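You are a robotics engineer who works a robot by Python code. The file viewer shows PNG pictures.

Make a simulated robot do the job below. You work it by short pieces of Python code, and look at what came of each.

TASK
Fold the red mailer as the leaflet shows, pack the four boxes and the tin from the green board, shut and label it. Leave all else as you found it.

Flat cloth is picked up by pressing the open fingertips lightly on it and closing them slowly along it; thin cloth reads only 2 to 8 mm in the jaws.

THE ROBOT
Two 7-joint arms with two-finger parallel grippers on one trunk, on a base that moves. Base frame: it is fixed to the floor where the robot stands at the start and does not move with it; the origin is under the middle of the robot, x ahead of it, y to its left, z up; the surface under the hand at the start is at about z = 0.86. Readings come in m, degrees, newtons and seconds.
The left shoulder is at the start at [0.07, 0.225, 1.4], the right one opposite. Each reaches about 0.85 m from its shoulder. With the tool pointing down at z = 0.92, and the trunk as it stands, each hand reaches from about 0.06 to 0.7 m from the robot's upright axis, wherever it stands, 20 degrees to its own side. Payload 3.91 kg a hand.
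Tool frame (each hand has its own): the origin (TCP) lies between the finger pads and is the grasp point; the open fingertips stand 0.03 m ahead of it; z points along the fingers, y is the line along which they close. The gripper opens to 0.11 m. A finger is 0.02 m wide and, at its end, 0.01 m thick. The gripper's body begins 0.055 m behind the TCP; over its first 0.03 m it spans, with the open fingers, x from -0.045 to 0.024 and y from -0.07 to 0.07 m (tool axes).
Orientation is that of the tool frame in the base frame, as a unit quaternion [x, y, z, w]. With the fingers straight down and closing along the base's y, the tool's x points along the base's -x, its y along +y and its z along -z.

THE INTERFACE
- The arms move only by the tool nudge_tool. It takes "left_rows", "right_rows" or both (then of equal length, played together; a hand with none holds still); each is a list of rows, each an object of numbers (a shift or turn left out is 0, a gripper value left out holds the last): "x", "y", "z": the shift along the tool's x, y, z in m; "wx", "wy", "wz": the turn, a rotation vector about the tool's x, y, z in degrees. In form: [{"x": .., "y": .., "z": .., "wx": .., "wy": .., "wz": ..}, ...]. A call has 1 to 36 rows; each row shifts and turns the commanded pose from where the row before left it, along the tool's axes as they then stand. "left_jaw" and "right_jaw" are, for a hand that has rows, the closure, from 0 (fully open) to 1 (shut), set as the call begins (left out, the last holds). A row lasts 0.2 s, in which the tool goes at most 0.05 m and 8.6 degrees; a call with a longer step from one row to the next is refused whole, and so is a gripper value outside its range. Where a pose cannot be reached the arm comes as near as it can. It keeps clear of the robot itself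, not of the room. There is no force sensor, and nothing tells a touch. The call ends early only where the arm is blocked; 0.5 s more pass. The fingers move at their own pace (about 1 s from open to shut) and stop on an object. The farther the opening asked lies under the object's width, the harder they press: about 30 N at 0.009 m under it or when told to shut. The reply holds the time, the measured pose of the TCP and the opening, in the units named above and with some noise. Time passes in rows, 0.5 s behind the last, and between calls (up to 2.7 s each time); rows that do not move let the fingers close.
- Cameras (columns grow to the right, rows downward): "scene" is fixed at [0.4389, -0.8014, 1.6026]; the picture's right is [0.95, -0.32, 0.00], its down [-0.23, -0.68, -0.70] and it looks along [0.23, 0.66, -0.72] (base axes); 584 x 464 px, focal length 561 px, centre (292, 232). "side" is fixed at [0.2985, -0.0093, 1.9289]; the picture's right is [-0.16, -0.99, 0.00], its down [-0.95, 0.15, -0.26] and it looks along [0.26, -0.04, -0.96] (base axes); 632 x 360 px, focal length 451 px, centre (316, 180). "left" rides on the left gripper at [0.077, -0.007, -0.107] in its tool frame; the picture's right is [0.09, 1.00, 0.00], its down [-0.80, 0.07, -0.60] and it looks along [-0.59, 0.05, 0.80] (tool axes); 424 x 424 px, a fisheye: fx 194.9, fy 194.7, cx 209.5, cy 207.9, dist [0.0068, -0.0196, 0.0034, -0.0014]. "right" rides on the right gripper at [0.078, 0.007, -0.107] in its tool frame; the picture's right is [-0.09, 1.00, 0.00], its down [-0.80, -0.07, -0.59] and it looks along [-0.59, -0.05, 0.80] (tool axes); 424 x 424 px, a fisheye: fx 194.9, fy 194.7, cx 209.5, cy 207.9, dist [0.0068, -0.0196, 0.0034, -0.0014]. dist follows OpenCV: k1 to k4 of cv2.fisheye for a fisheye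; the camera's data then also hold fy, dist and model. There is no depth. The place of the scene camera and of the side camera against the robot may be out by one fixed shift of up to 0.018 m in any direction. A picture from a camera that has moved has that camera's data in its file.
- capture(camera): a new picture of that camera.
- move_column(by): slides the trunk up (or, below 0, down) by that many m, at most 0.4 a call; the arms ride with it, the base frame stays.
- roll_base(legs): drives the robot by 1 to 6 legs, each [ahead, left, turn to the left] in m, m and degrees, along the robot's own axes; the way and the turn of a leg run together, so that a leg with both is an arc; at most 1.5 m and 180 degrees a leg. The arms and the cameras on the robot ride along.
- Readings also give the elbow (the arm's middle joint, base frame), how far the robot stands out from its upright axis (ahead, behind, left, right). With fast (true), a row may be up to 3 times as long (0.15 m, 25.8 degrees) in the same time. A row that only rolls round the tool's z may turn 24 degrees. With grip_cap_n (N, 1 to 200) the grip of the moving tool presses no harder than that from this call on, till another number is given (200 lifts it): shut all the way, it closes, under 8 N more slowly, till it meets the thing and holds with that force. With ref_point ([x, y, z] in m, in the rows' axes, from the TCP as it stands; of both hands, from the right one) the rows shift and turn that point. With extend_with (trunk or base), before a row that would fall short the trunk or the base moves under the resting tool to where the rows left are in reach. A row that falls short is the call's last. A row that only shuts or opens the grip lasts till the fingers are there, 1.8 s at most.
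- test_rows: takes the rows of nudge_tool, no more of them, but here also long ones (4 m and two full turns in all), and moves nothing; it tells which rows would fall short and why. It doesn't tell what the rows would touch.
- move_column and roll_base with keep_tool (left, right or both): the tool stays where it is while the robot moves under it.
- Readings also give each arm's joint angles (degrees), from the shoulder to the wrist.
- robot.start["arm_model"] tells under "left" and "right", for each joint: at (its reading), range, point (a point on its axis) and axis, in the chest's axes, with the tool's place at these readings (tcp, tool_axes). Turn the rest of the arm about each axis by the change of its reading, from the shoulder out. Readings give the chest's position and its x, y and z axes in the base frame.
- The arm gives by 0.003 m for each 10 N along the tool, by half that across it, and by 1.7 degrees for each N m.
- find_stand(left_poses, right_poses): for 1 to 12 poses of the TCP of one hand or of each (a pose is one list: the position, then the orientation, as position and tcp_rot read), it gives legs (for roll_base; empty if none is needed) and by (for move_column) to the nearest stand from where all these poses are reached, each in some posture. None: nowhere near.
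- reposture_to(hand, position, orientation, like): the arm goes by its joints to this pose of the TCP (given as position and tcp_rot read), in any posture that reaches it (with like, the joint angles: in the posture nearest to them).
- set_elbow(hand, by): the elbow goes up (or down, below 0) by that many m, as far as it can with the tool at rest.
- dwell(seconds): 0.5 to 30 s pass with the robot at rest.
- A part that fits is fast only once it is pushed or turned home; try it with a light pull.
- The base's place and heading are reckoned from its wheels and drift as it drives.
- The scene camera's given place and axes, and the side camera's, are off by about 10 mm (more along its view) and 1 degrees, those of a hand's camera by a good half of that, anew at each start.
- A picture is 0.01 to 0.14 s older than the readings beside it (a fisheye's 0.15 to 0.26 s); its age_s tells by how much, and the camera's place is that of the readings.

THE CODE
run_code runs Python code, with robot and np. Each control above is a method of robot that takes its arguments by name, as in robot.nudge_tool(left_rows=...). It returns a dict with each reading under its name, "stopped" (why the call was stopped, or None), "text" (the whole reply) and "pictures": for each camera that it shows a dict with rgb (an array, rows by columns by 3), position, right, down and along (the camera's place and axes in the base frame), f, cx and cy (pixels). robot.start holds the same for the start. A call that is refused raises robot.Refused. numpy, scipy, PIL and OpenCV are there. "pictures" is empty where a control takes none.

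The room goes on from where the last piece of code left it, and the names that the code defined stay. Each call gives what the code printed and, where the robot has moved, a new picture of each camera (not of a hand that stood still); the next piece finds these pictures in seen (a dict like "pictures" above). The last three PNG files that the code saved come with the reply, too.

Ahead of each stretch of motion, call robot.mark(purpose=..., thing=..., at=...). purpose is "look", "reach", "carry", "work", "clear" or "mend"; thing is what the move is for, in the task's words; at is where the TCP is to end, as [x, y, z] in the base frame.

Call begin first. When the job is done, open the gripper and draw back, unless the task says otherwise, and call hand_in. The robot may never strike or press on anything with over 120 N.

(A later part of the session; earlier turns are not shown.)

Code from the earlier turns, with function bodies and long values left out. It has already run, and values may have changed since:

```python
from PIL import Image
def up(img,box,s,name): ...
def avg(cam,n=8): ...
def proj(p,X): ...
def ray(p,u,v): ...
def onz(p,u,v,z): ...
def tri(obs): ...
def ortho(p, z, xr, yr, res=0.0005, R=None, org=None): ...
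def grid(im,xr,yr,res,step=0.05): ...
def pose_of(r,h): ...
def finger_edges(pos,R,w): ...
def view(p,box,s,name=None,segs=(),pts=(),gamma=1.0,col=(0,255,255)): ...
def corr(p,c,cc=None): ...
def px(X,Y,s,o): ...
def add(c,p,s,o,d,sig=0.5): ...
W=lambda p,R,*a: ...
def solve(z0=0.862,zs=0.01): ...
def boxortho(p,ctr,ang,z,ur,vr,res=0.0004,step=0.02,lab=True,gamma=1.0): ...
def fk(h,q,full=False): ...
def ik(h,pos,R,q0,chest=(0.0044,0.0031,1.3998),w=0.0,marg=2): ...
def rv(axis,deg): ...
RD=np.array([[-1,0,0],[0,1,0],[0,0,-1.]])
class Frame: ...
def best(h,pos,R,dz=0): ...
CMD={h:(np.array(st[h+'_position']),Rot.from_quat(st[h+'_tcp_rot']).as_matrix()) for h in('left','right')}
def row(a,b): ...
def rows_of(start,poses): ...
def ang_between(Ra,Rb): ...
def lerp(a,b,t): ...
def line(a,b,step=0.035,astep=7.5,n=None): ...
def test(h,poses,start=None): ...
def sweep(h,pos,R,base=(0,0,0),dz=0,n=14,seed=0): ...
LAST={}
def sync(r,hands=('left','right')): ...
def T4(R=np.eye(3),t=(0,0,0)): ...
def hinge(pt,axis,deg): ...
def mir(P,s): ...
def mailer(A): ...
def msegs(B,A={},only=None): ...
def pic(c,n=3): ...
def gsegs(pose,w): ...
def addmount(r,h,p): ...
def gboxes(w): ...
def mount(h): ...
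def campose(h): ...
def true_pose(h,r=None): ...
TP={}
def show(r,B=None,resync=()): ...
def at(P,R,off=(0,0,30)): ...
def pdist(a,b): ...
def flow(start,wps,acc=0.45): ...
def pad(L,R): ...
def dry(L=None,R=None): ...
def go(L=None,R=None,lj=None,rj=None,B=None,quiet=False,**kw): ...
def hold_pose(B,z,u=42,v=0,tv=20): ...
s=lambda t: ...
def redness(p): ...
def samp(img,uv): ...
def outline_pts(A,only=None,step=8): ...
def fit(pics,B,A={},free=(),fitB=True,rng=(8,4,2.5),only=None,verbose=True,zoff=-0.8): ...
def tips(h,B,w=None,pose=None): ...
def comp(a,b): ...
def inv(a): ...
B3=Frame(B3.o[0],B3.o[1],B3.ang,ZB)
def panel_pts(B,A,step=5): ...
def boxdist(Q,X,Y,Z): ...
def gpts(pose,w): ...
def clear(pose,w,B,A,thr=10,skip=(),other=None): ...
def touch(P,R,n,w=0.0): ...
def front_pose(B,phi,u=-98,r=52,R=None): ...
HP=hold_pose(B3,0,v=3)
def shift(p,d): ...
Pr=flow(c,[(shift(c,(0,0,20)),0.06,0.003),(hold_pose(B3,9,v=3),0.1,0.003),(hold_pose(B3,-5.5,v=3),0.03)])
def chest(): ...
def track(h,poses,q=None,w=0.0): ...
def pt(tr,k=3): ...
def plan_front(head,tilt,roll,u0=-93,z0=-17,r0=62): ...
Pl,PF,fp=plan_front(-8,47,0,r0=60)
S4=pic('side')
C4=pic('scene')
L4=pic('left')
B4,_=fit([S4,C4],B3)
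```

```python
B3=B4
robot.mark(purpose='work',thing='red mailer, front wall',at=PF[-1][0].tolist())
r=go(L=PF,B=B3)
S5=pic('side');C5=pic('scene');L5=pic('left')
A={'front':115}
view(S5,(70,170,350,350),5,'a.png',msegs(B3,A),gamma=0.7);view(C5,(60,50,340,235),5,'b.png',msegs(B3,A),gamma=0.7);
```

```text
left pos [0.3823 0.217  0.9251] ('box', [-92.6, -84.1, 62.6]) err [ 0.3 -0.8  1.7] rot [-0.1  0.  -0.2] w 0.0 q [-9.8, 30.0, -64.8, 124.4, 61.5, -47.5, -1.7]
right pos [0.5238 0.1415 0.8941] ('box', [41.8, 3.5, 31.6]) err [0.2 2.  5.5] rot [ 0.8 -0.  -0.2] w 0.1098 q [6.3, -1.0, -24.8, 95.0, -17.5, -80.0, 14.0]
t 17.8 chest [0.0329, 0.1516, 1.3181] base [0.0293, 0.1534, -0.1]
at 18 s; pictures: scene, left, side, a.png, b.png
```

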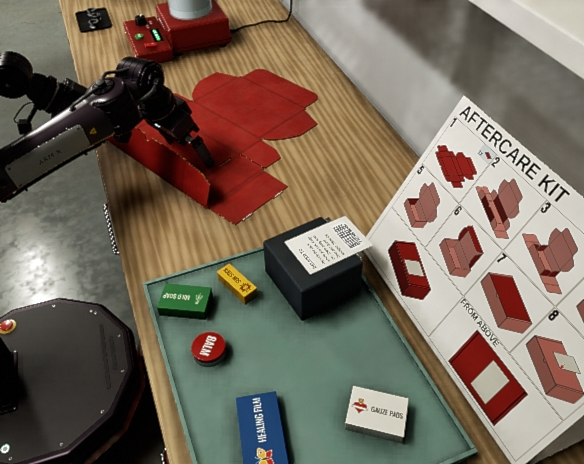

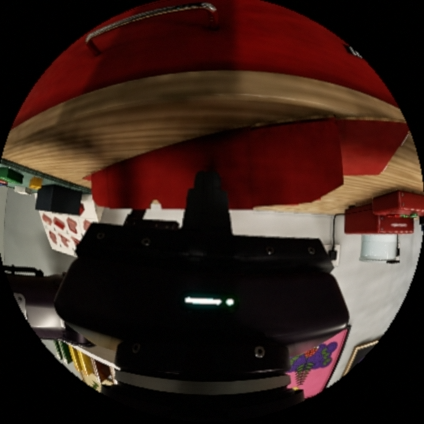

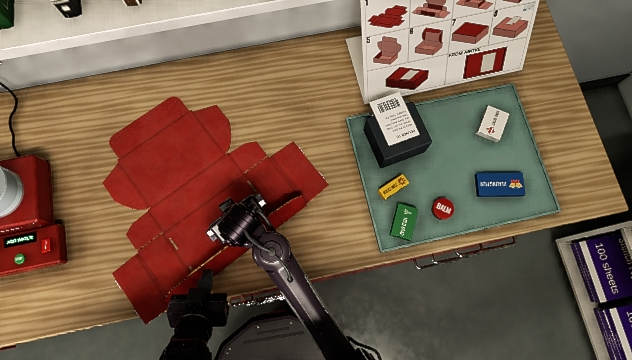

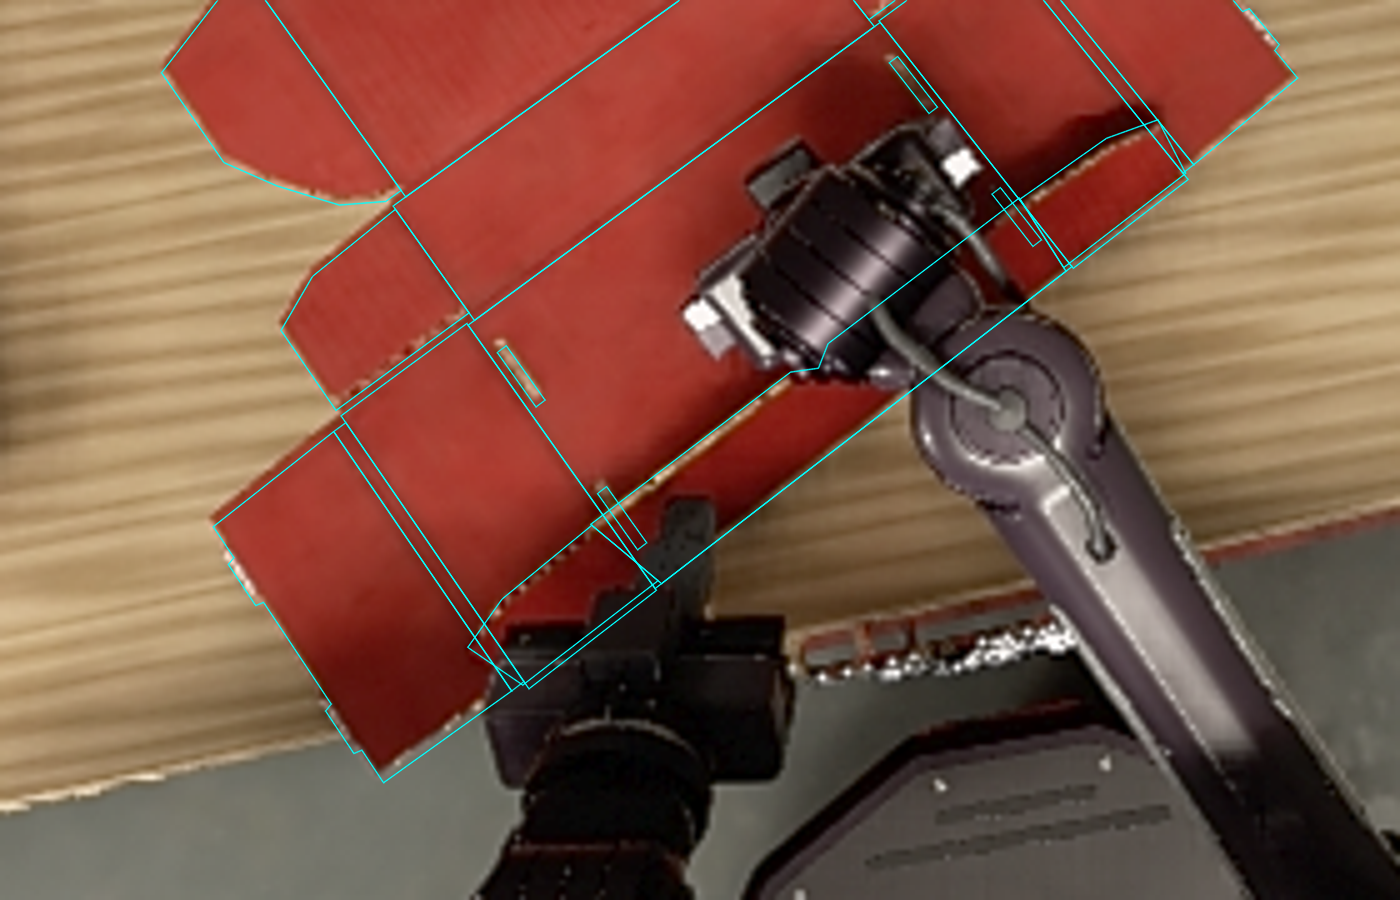

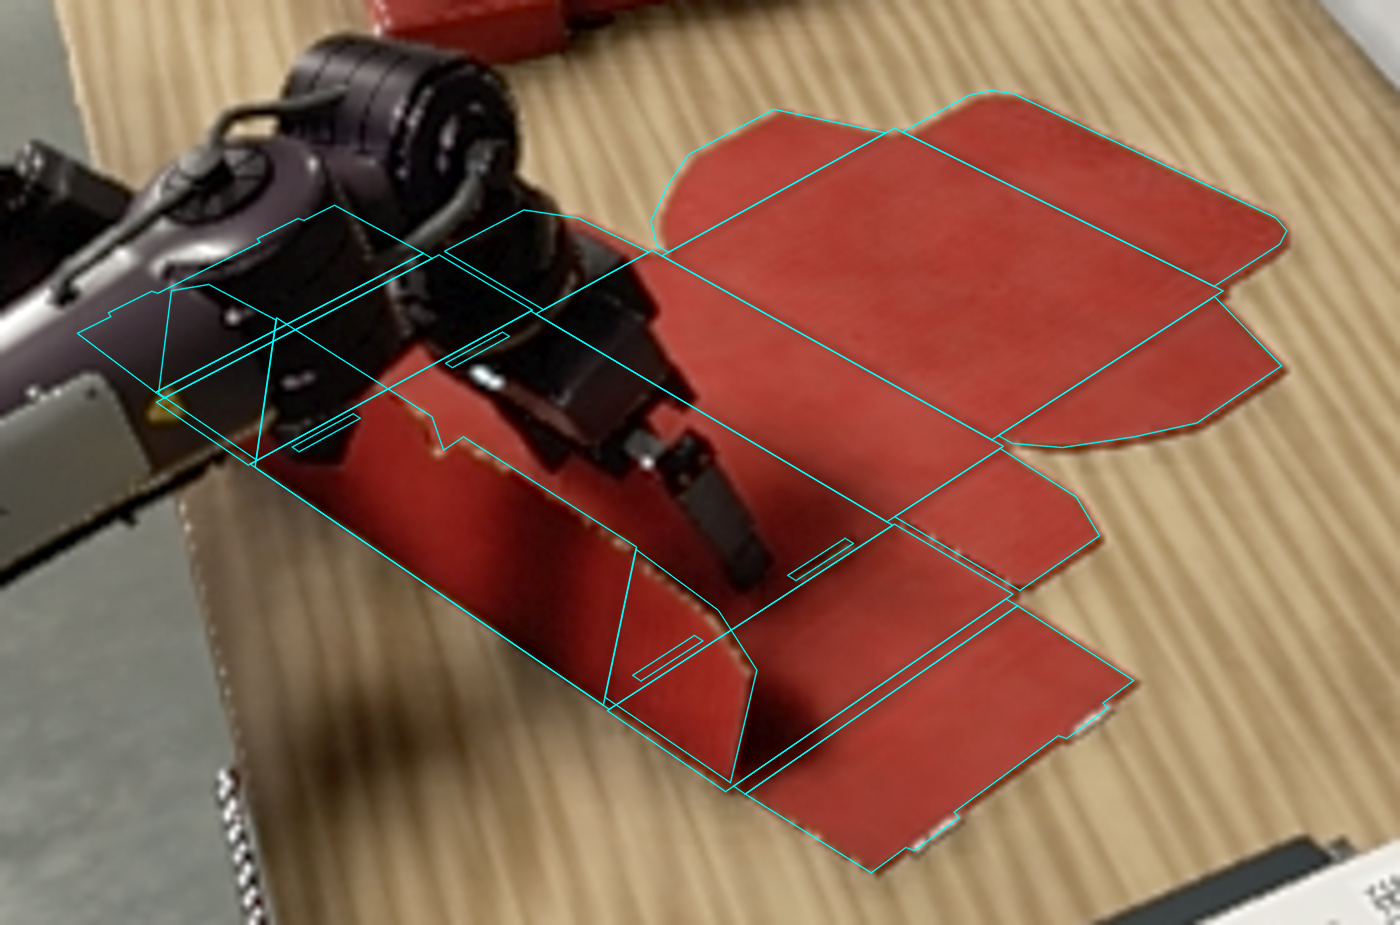

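```python
Pl=flow(CMD['left'],[(fp(88,-83,54),0.09,0.01),(fp(66,-88,66),0.09)])
robot.mark(purpose='clear',thing='red mailer, front wall',at=Pl[-1][0].tolist())
r=go(L=Pl,B=B3)
S5=pic('side');C5=pic('scene');L5=pic('left')
B3,_=fit([S5,C5],B3,only=['lid','tuck','dL','dR','eBL','eBR','iL','iR'])
a=view(C5,(60,100,260,235),5,None,msegs(B3,{'front':90},['front','eFR','eFL']),gamma=0.7)
b=view(S5,(120,190,320,325),5,None,msegs(B3,{'front':90},['front','eFR','eFL']),gamma=0.7)
Image.fromarray(np.vstack([a,b])).save('a.png')
```

```text
left pos [0.3383 0.1976 0.9359] ('box', [-96.8, -132.0, 73.4]) err [1.3 0.2 1.3] rot [ 0.   0.1 -0.1] w 0.0 q [-16.9, 24.5, -68.7, 127.0, 71.3, -39.6, -14.1]
right pos [0.5238 0.1416 0.8941] ('box', [41.7, 3.5, 31.6]) err [0.1 2.  5.4] rot [ 0.8  0.  -0.2] w 0.1098 q [6.3, -1.0, -24.9, 95.0, -17.5, -79.9, 14.1]
t 18.9 chest [0.032, 0.1502, 1.3199] base [0.0293, 0.1535, -0.1]
fit [503.54 177.34  28.46] {} n [176, 133] med 0.28
at 19 s; pictures: scene, left, side, a.png
```

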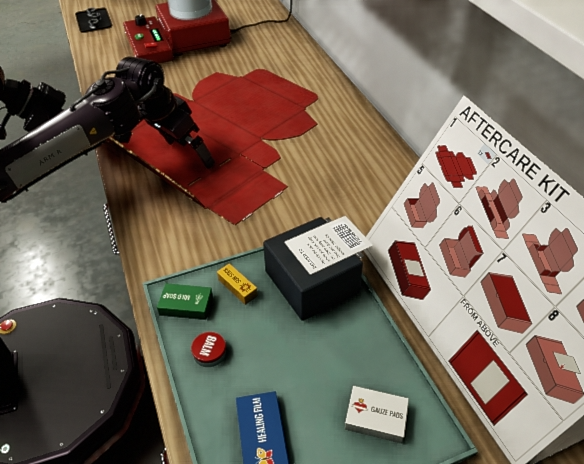

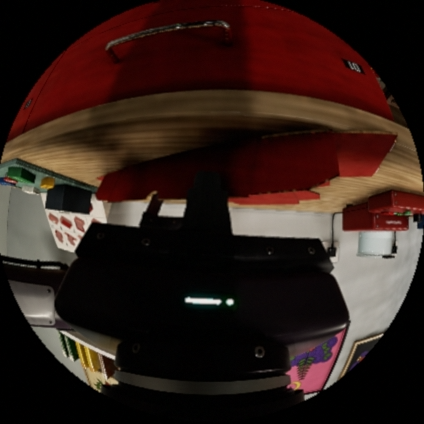

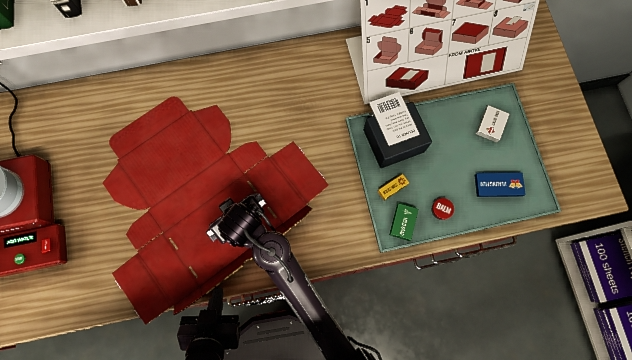

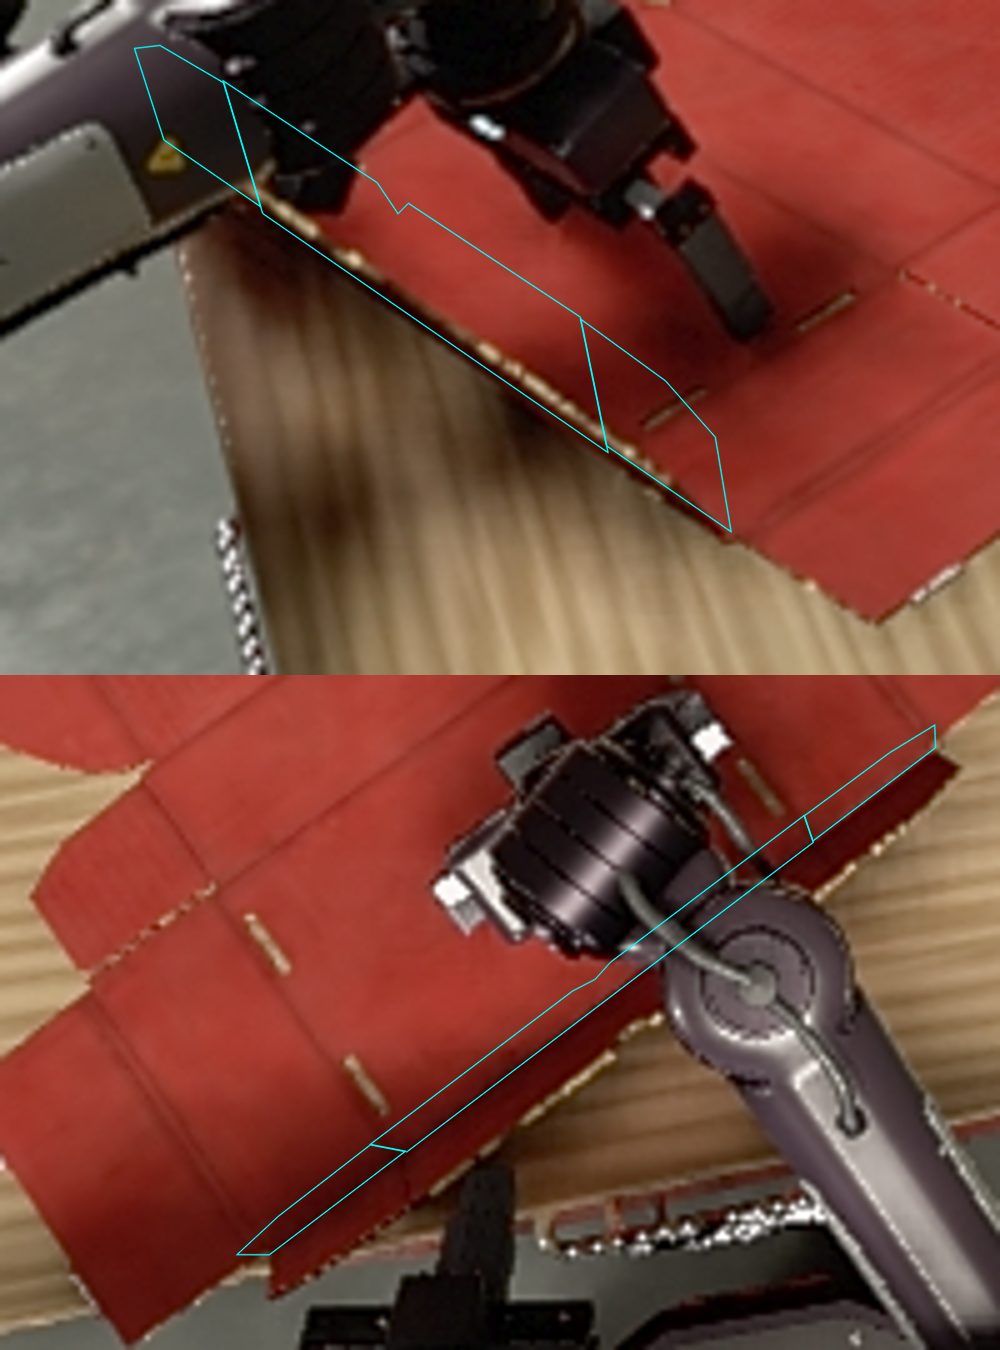

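```python
def sweepfit(obs,B,A,key,pt,rng):
    best=[]
    for a in rng:
        Ax=dict(A);Ax[key]=a; X=B.p(*mailer(Ax)[pt[0]][pt[1]]); best.append((sum(np.sum((proj(p,X)-uv)**2) for p,uv in obs),a))
    return min(best)
print(sweepfit([(S5,px(958,768-675,5,(120,190)))],B3,{},'front',('eFR',2),np.arange(20,120,1)))
print(sweepfit([(S5,px(272,1298-675,5,(120,190)))],B3,{},'front',('eFL',2),np.arange(20,120,1)))
print(np.round(tips('left',B3),1))
for a in (50,55,60): print(a,clear(TP['left'],0,B3,{'front':a}))
a=view(L5,(60,100,424,260),4,None,msegs(B3,{'front':55},['front','eFR','eFL']),gamma=0.45)
b=view(L5,(60,100,424,260),4,None,[],gamma=0.45)
Image.fromarray(np.vstack([a,b])).save('a.png')
R5=pic('right'); view(R5,(0,0,424,300),3.3,'b.png',msegs(B3,{'front':55}),gamma=0.45);
```

```text
(np.float64(2.02173115391366), np.int64(65))
(np.float64(0.13886929409688806), np.int64(63))
[[ -72.2 -117.9   60.2]
 [ -80.3 -128.8   45.6]
 [ -79.4 -112.5   60.2]
 [ -87.6 -123.4   45.6]
 [ -79.4 -112.5   60.2]
 [ -87.6 -123.4   45.6]
 [ -86.6 -107.1   60.2]
 [ -94.8 -118.1   45.6]]
50 {'tip/front': -1.7}
55 {'tip/front': -1.4}
60 {'tip/front': -0.0}
at 19 s; pictures: a.png, b.png
```

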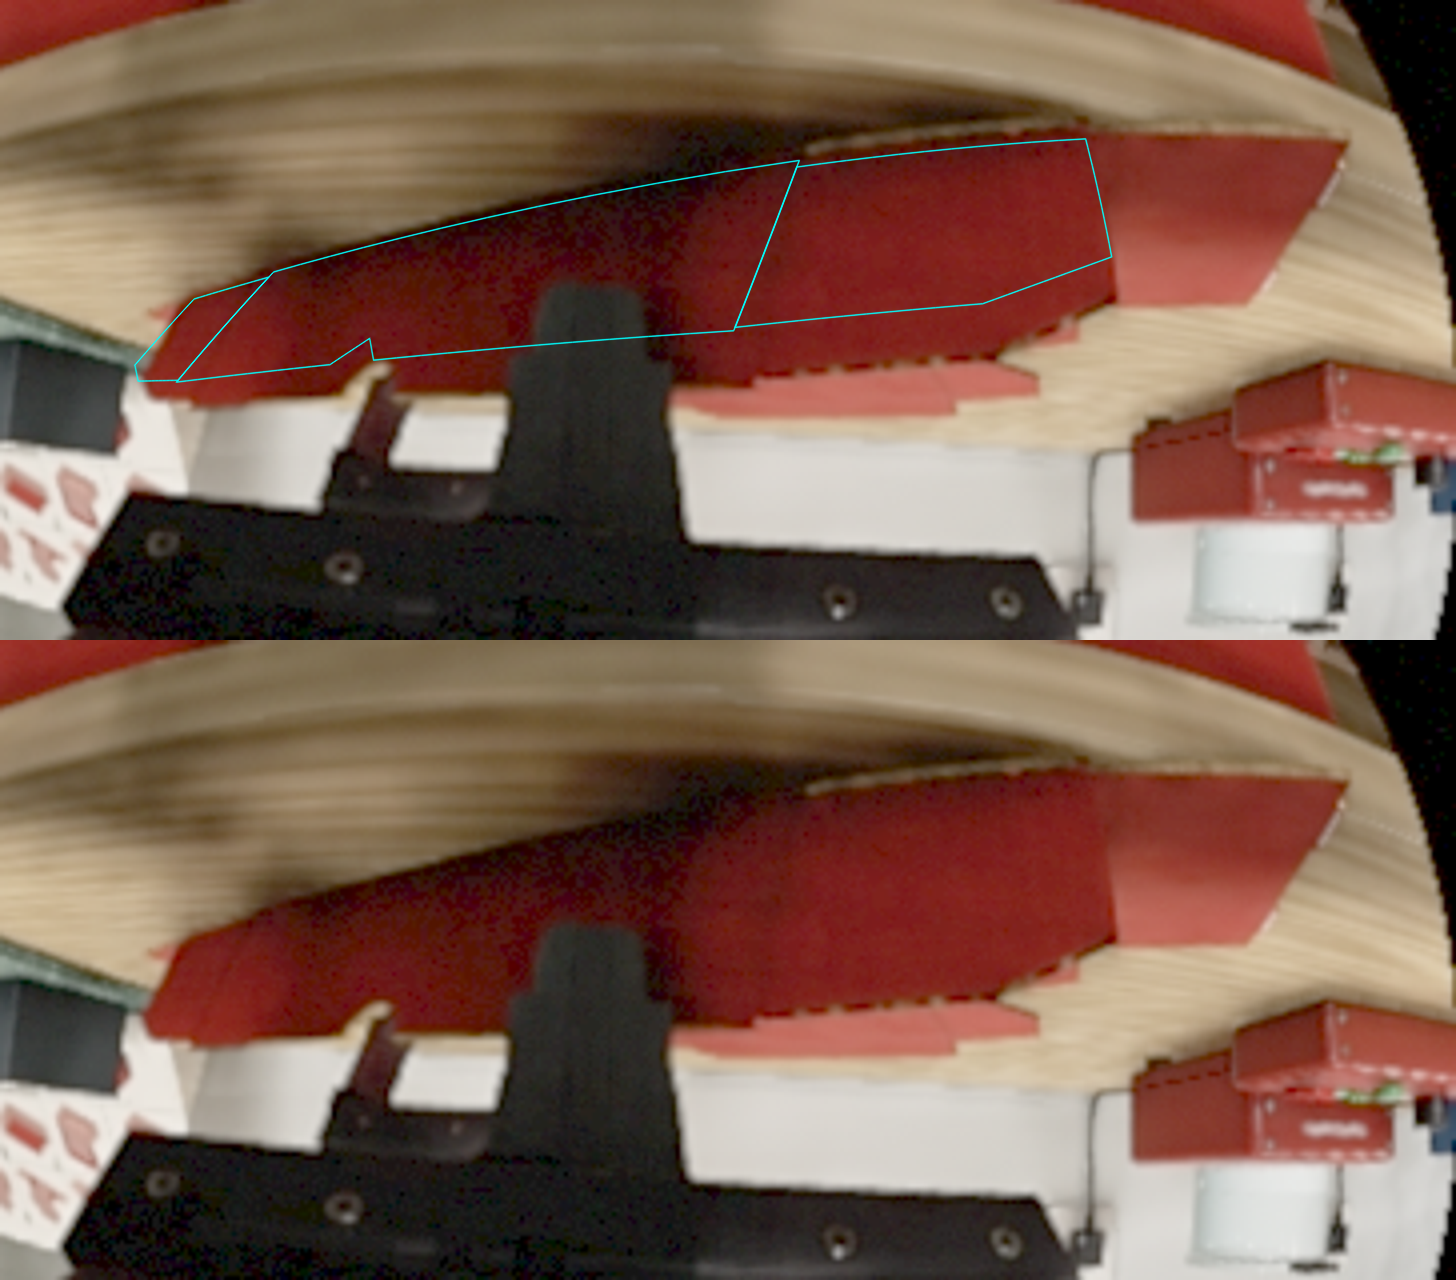

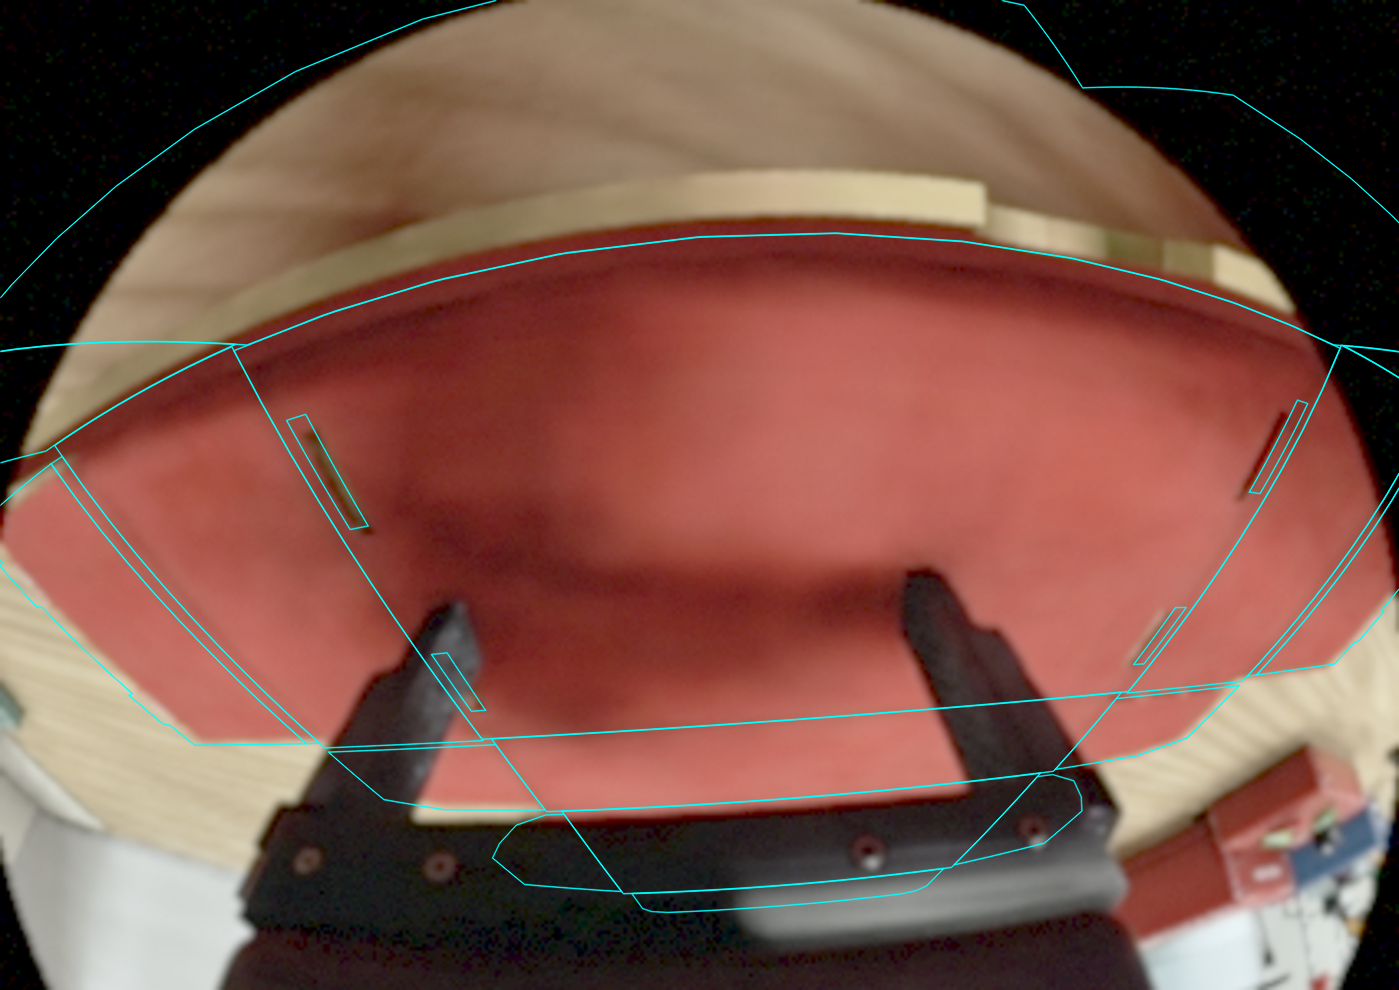

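```python
Pl=flow(CMD['left'],[(fp(48,-88,61),0.08,0.008),(fp(24,-88,61),0.08)])
print([clear(p,0,B3,{'front':60}) for p in Pl])
robot.mark(purpose='look',thing='red mailer, front wall',at=Pl[-1][0].tolist())
r=go(L=Pl,B=B3)
S5=pic('side');C5=pic('scene');L5=pic('left')
a=view(C5,(60,100,260,235),5,None,msegs(B3,{'front':45},['front','eFR','eFL']),gamma=0.7)
b=view(S5,(120,200,320,335),5,None,msegs(B3,{'front':45},['front','eFR','eFL']),gamma=0.7)
Image.fromarray(np.vstack([a,b])).save('a.png')
view(L5,(60,100,424,260),4,'b.png',msegs(B3,{'front':45},['front','eFR','eFL']),gamma=0.45);
```

```text
[{'tip/front': 7.8}, {}, {}, {}]
left pos [0.3131 0.1843 0.8983] ('box', [-96.8, -164.2, 35.8]) err [ 1.  -3.  -0.8] rot [ 0.2  0.1 -0.1] w 0.0 q [-18.7, 24.1, -71.0, 120.3, 68.7, -34.2, -7.3]
right pos [0.5237 0.1417 0.8941] ('box', [41.0, 0.7, 31.6]) err [-0.   1.9  5.4] rot [ 0.8  0.  -0.2] w 0.1098 q [6.3, -1.0, -24.9, 95.1, -17.5, -80.0, 14.1]
t 20.1 chest [0.0322, 0.1503, 1.3199] base [0.0292, 0.1534, -0.1]
at 20 s; pictures: scene, left, side, a.png, b.png
```

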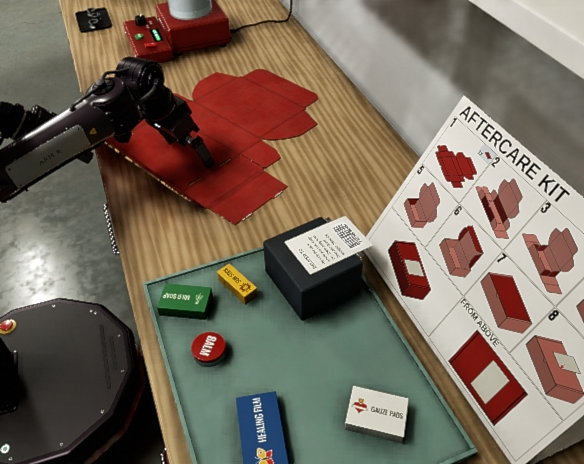

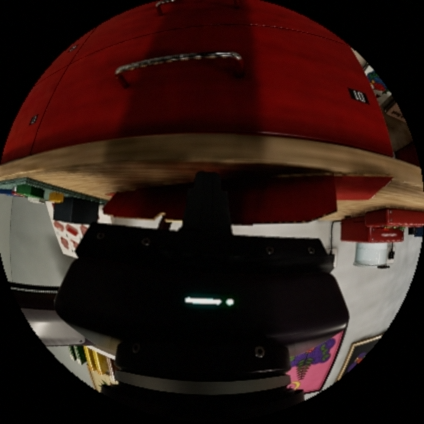

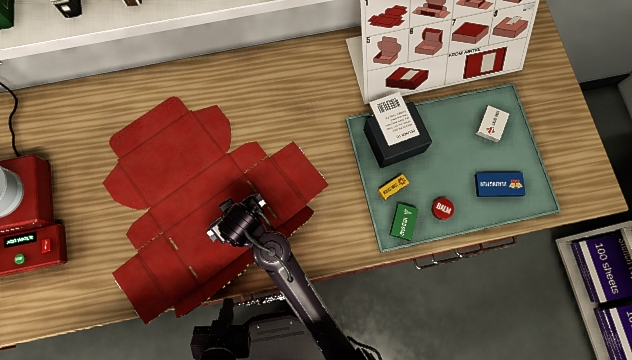

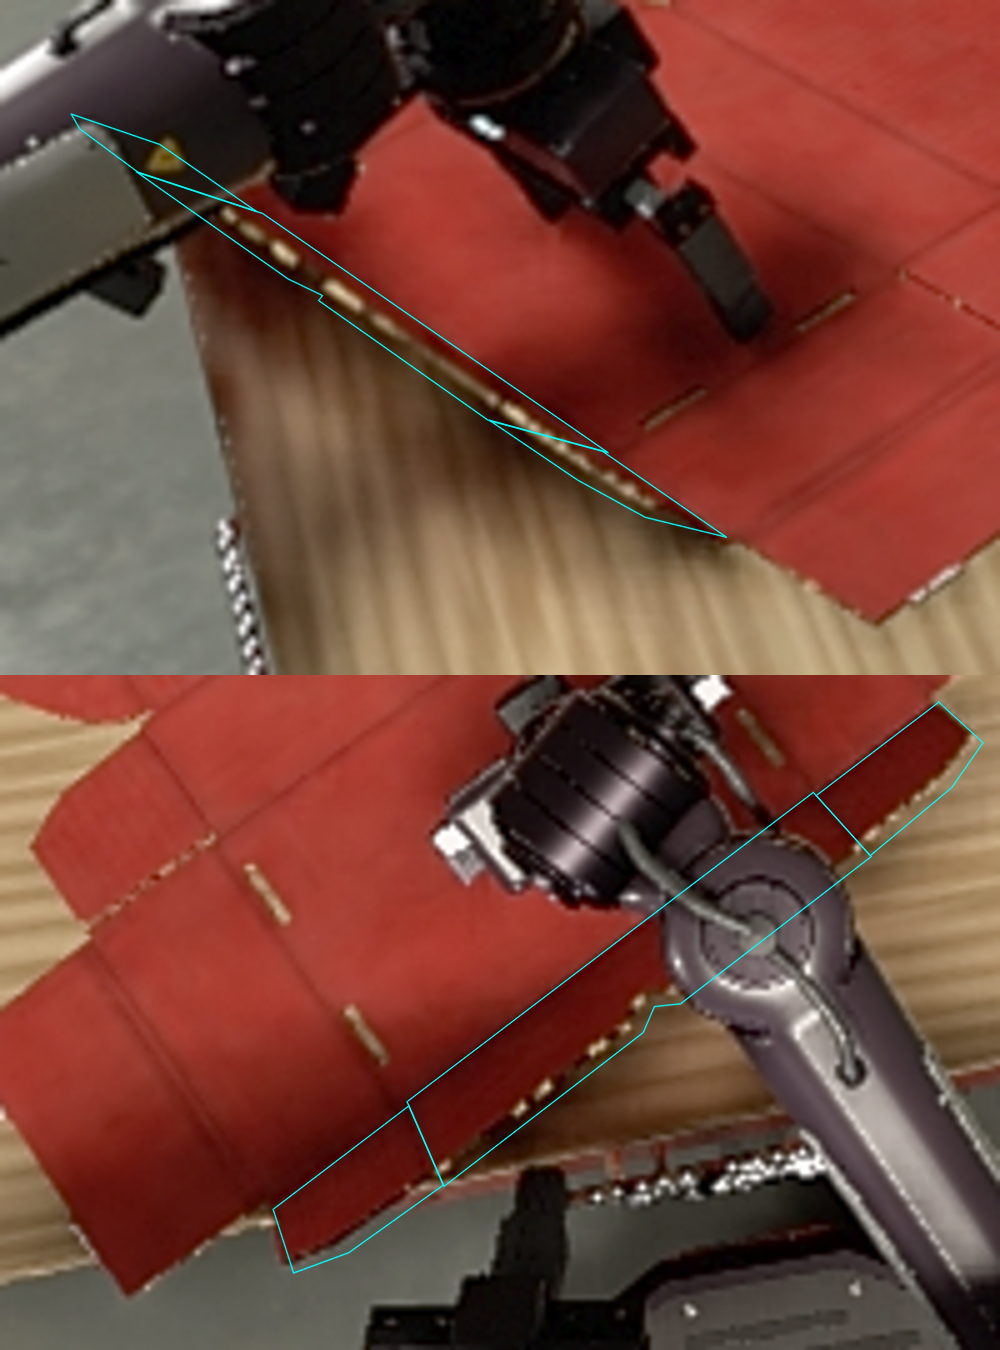

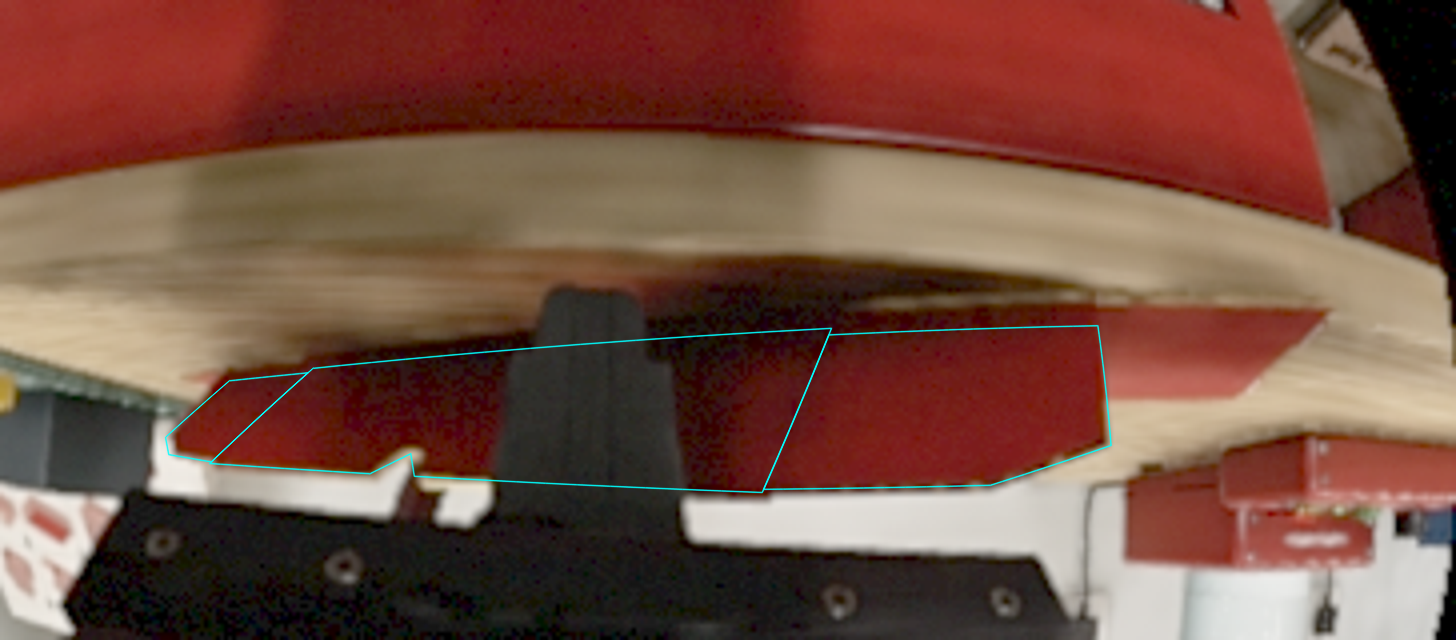

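```python
RF=CMD['left'][1]
def fp2(phi,u,r):
    a=np.radians(phi); P=B3.p(u,-76-r*np.cos(a),-0.8+r*np.sin(a)); b=np.radians(max(phi,70)); n=B3.M@np.array([0,np.sin(b),np.cos(b)])
    return touch(P-n*0.001,RF,n)
PF=flow(CMD['left'],[(fp2(ph,-85,r_),0.1,0.004) for ph,r_ in((50,54),(70,52),(90,52),(110,52),(128,52),(145,52),(163,52))])
HP=TP['right']
for ph in(110,128,145,163): print(ph,clear(fp2(ph,-85,52),0,B3,{'front':ph},other=(HP,0.11)),clear(HP,0.11,B3,{'front':ph}))
print(len(PF),dry(L=PF))
```

```text
110 {'tip/front': 1.4} {'tip/base': 0.0, 'tip/table': 1.7}
128 {'tip/front': 1.2} {'tip/base': 0.0, 'tip/table': 1.7}
145 {'tip/front': 0.9} {'tip/base': 0.0, 'fing/front': 7.8, 'tip/table': 1.7}
163 {'tip/front': 0.9} {'tip/base': 0.0, 'tip/front': 6.0, 'fing/front': 5.9, 'fing/eFR': 8.5, 'tip/table': 1.7}
8 every row is in reach
at 20 s; pictures: scene, side
```

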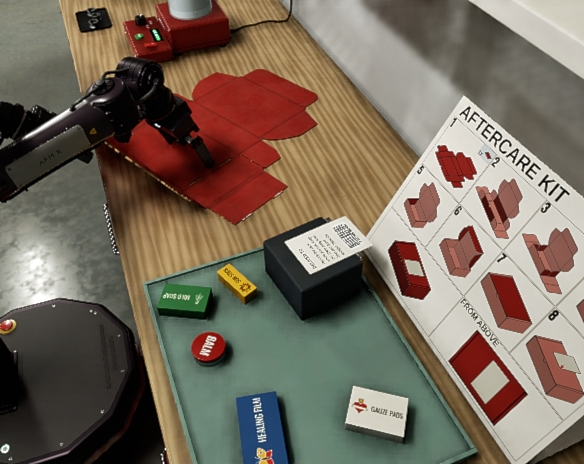

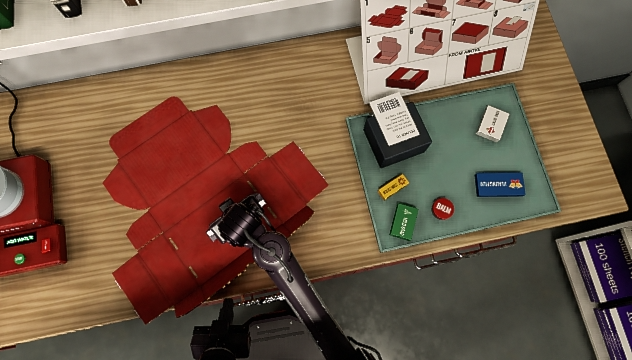

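```python
robot.mark(purpose='work',thing='red mailer, front wall',at=PF[-1][0].tolist())
r=go(L=PF,B=B3)
C6=pic('scene'); a=view(C6,(60,100,260,235),5,None,msegs(B3,{'front':163},['front','eFR','eFL']),gamma=0.7)
Pl=flow(CMD['left'],[(fp2(ph,-85,r_),0.14,0.006) for ph,r_ in((140,53),(115,54),(90,57),(66,76))])
robot.mark(purpose='clear',thing='red mailer, front wall',at=Pl[-1][0].tolist())
r=go(L=Pl,B=B3)
S5=pic('side');C5=pic('scene');L5=pic('left')
B3,_=fit([S5,C5],B3,only=['lid','tuck','dL','dR','eBL','eBR','iL','iR'])
b=view(C5,(60,100,260,235),5,None,msegs(B3,{'front':85},['front','eFR','eFL']),gamma=0.7)
Image.fromarray(np.vstack([a,b])).save('a.png')
view(S5,(120,190,330,335),6,'b.png',msegs(B3,{'front':85},['front','eFR','eFL']),gamma=0.7);
```

```text
left pos [0.4192 0.2307 0.9155] ('box', [-87.1, -48.7, 53.0]) err [ 1.2 -5.7  9.5] rot [ 0.1 -0.5 -0.4] w 0.0 q [-10.2, 31.2, -54.8, 121.4, 45.1, -49.0, 9.1]
right pos [0.5225 0.1418 0.8934] ('box', [40.3, -0.3, 30.9]) err [-0.7  0.9  4.8] rot [ 0.8 -0.  -0.3] w 0.1098 q [6.5, -0.9, -25.0, 94.7, -17.2, -79.7, 14.3]
t 22.2 chest [0.0298, 0.15, 1.3193] base [0.0291, 0.1534, -0.1]
left pos [0.338  0.1958 0.9447] ('box', [-95.1, -136.8, 82.2]) err [-0.2 -0.5  0.8] rot [0.2 0.  0. ] w 0.0 q [-19.1, 22.4, -66.8, 128.4, 71.1, -38.8, -17.8]
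right pos [0.5229 0.1425 0.8957] ('box', [39.8, 0.4, 33.2]) err [-1.1  1.6  7.1] rot [ 0.7  0.1 -0.3] w 0.1098 q [6.4, -0.9, -25.1, 94.9, -17.2, -79.9, 14.4]
t 24.4 chest [0.0329, 0.1503, 1.3197] base [0.0293, 0.1535, -0.1]
fit [509.88 179.95  25.52] {} n [174, 139] med 0.28
at 24 s; pictures: scene, left, side, a.png, b.png
```

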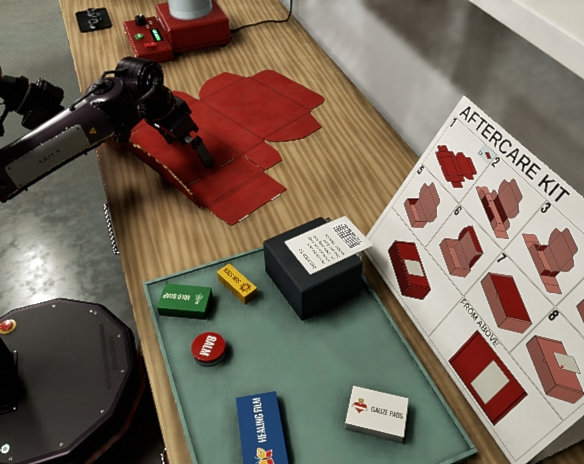

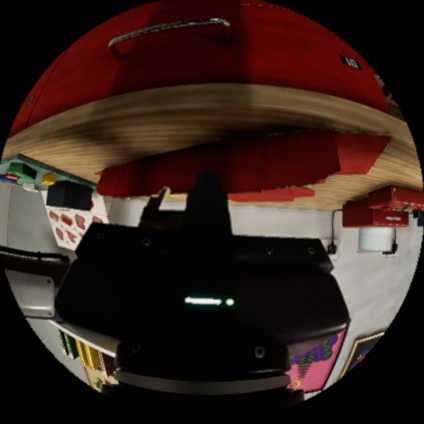

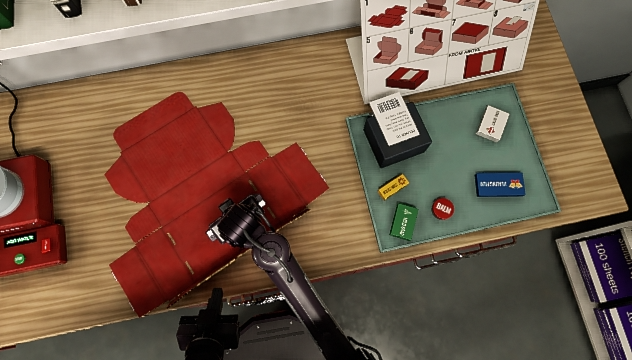

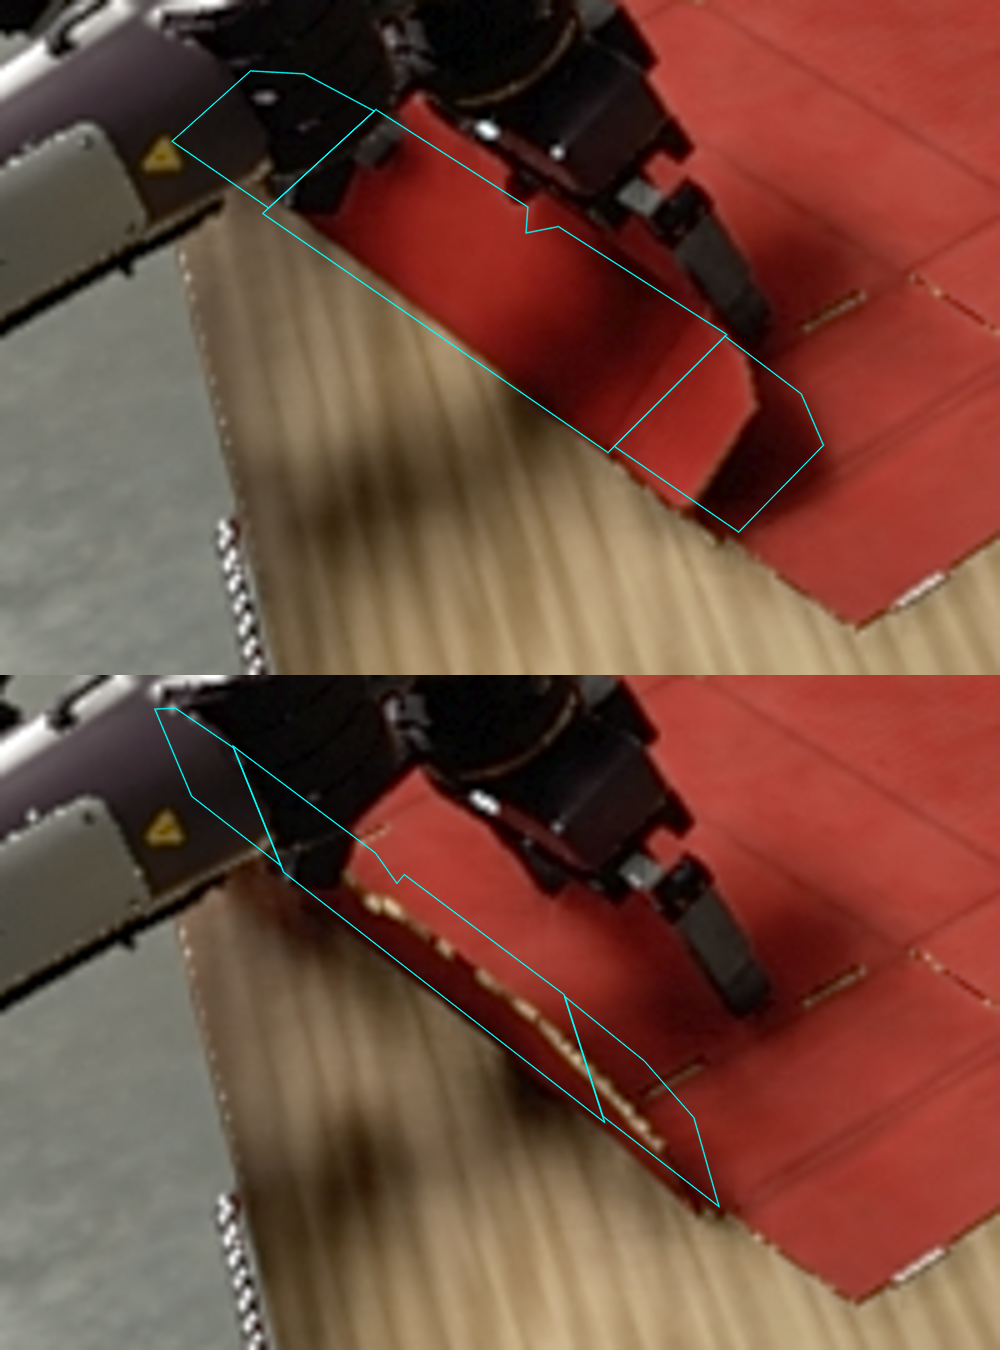

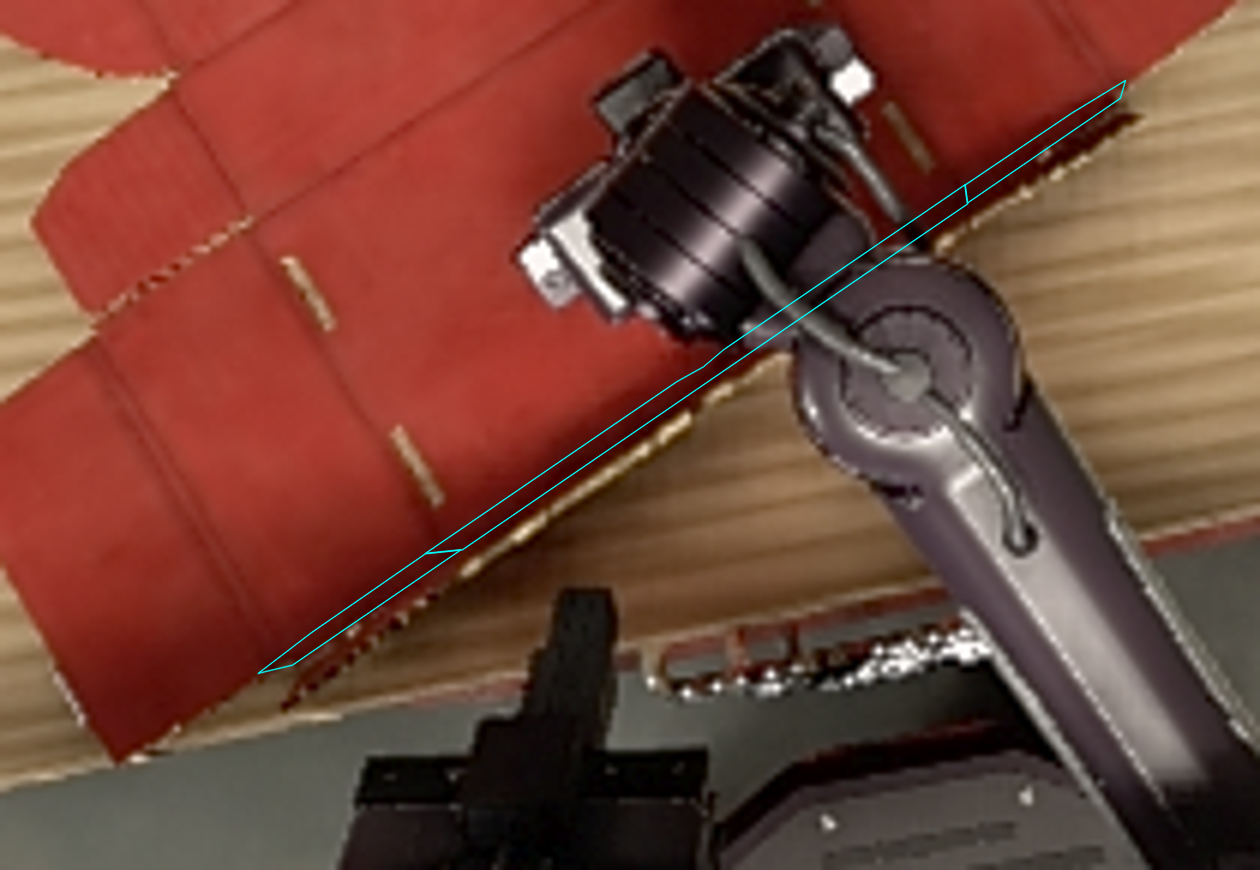

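```python
ims=[]
for A in({'front':145,'eFR':-15},{'front':152,'eFR':-15},None):
    ims.append(view(C6,(130,130,250,220),6,None,msegs(B3,A,['front','eFR','oR']) if A else [],gamma=0.6))
ims.append(view(C5,(130,130,250,220),6,None,msegs(B3,{'front':70},['front','eFR','oR']),gamma=0.6))
Image.fromarray(np.vstack([np.hstack(ims[:2]),np.hstack(ims[2:])])).save('a.png')
view(L5,(60,100,424,260),4,'b.png',msegs(B3,{'front':70},['front','eFR','eFL','oL']),gamma=0.45);
R5=pic('right'); view(R5,(0,0,424,300),3.3,'c.png',msegs(B3,{'front':70}),gamma=0.45);
p=(B3.o*0+np.array([0.4192,0.2307,0.9155]),RF); print(np.round(tips('left',B3,0,p),1))
```

```text
[[-61.5 -41.   39.9]
 [-69.  -52.3  25.2]
 [-69.  -36.   39.9]
 [-76.5 -47.4  25.2]
 [-69.  -36.   39.9]
 [-76.5 -47.4  25.2]
 [-76.5 -31.   39.9]
 [-84.  -42.4  25.2]]
at 24 s; pictures: a.png, b.png, c.png
```

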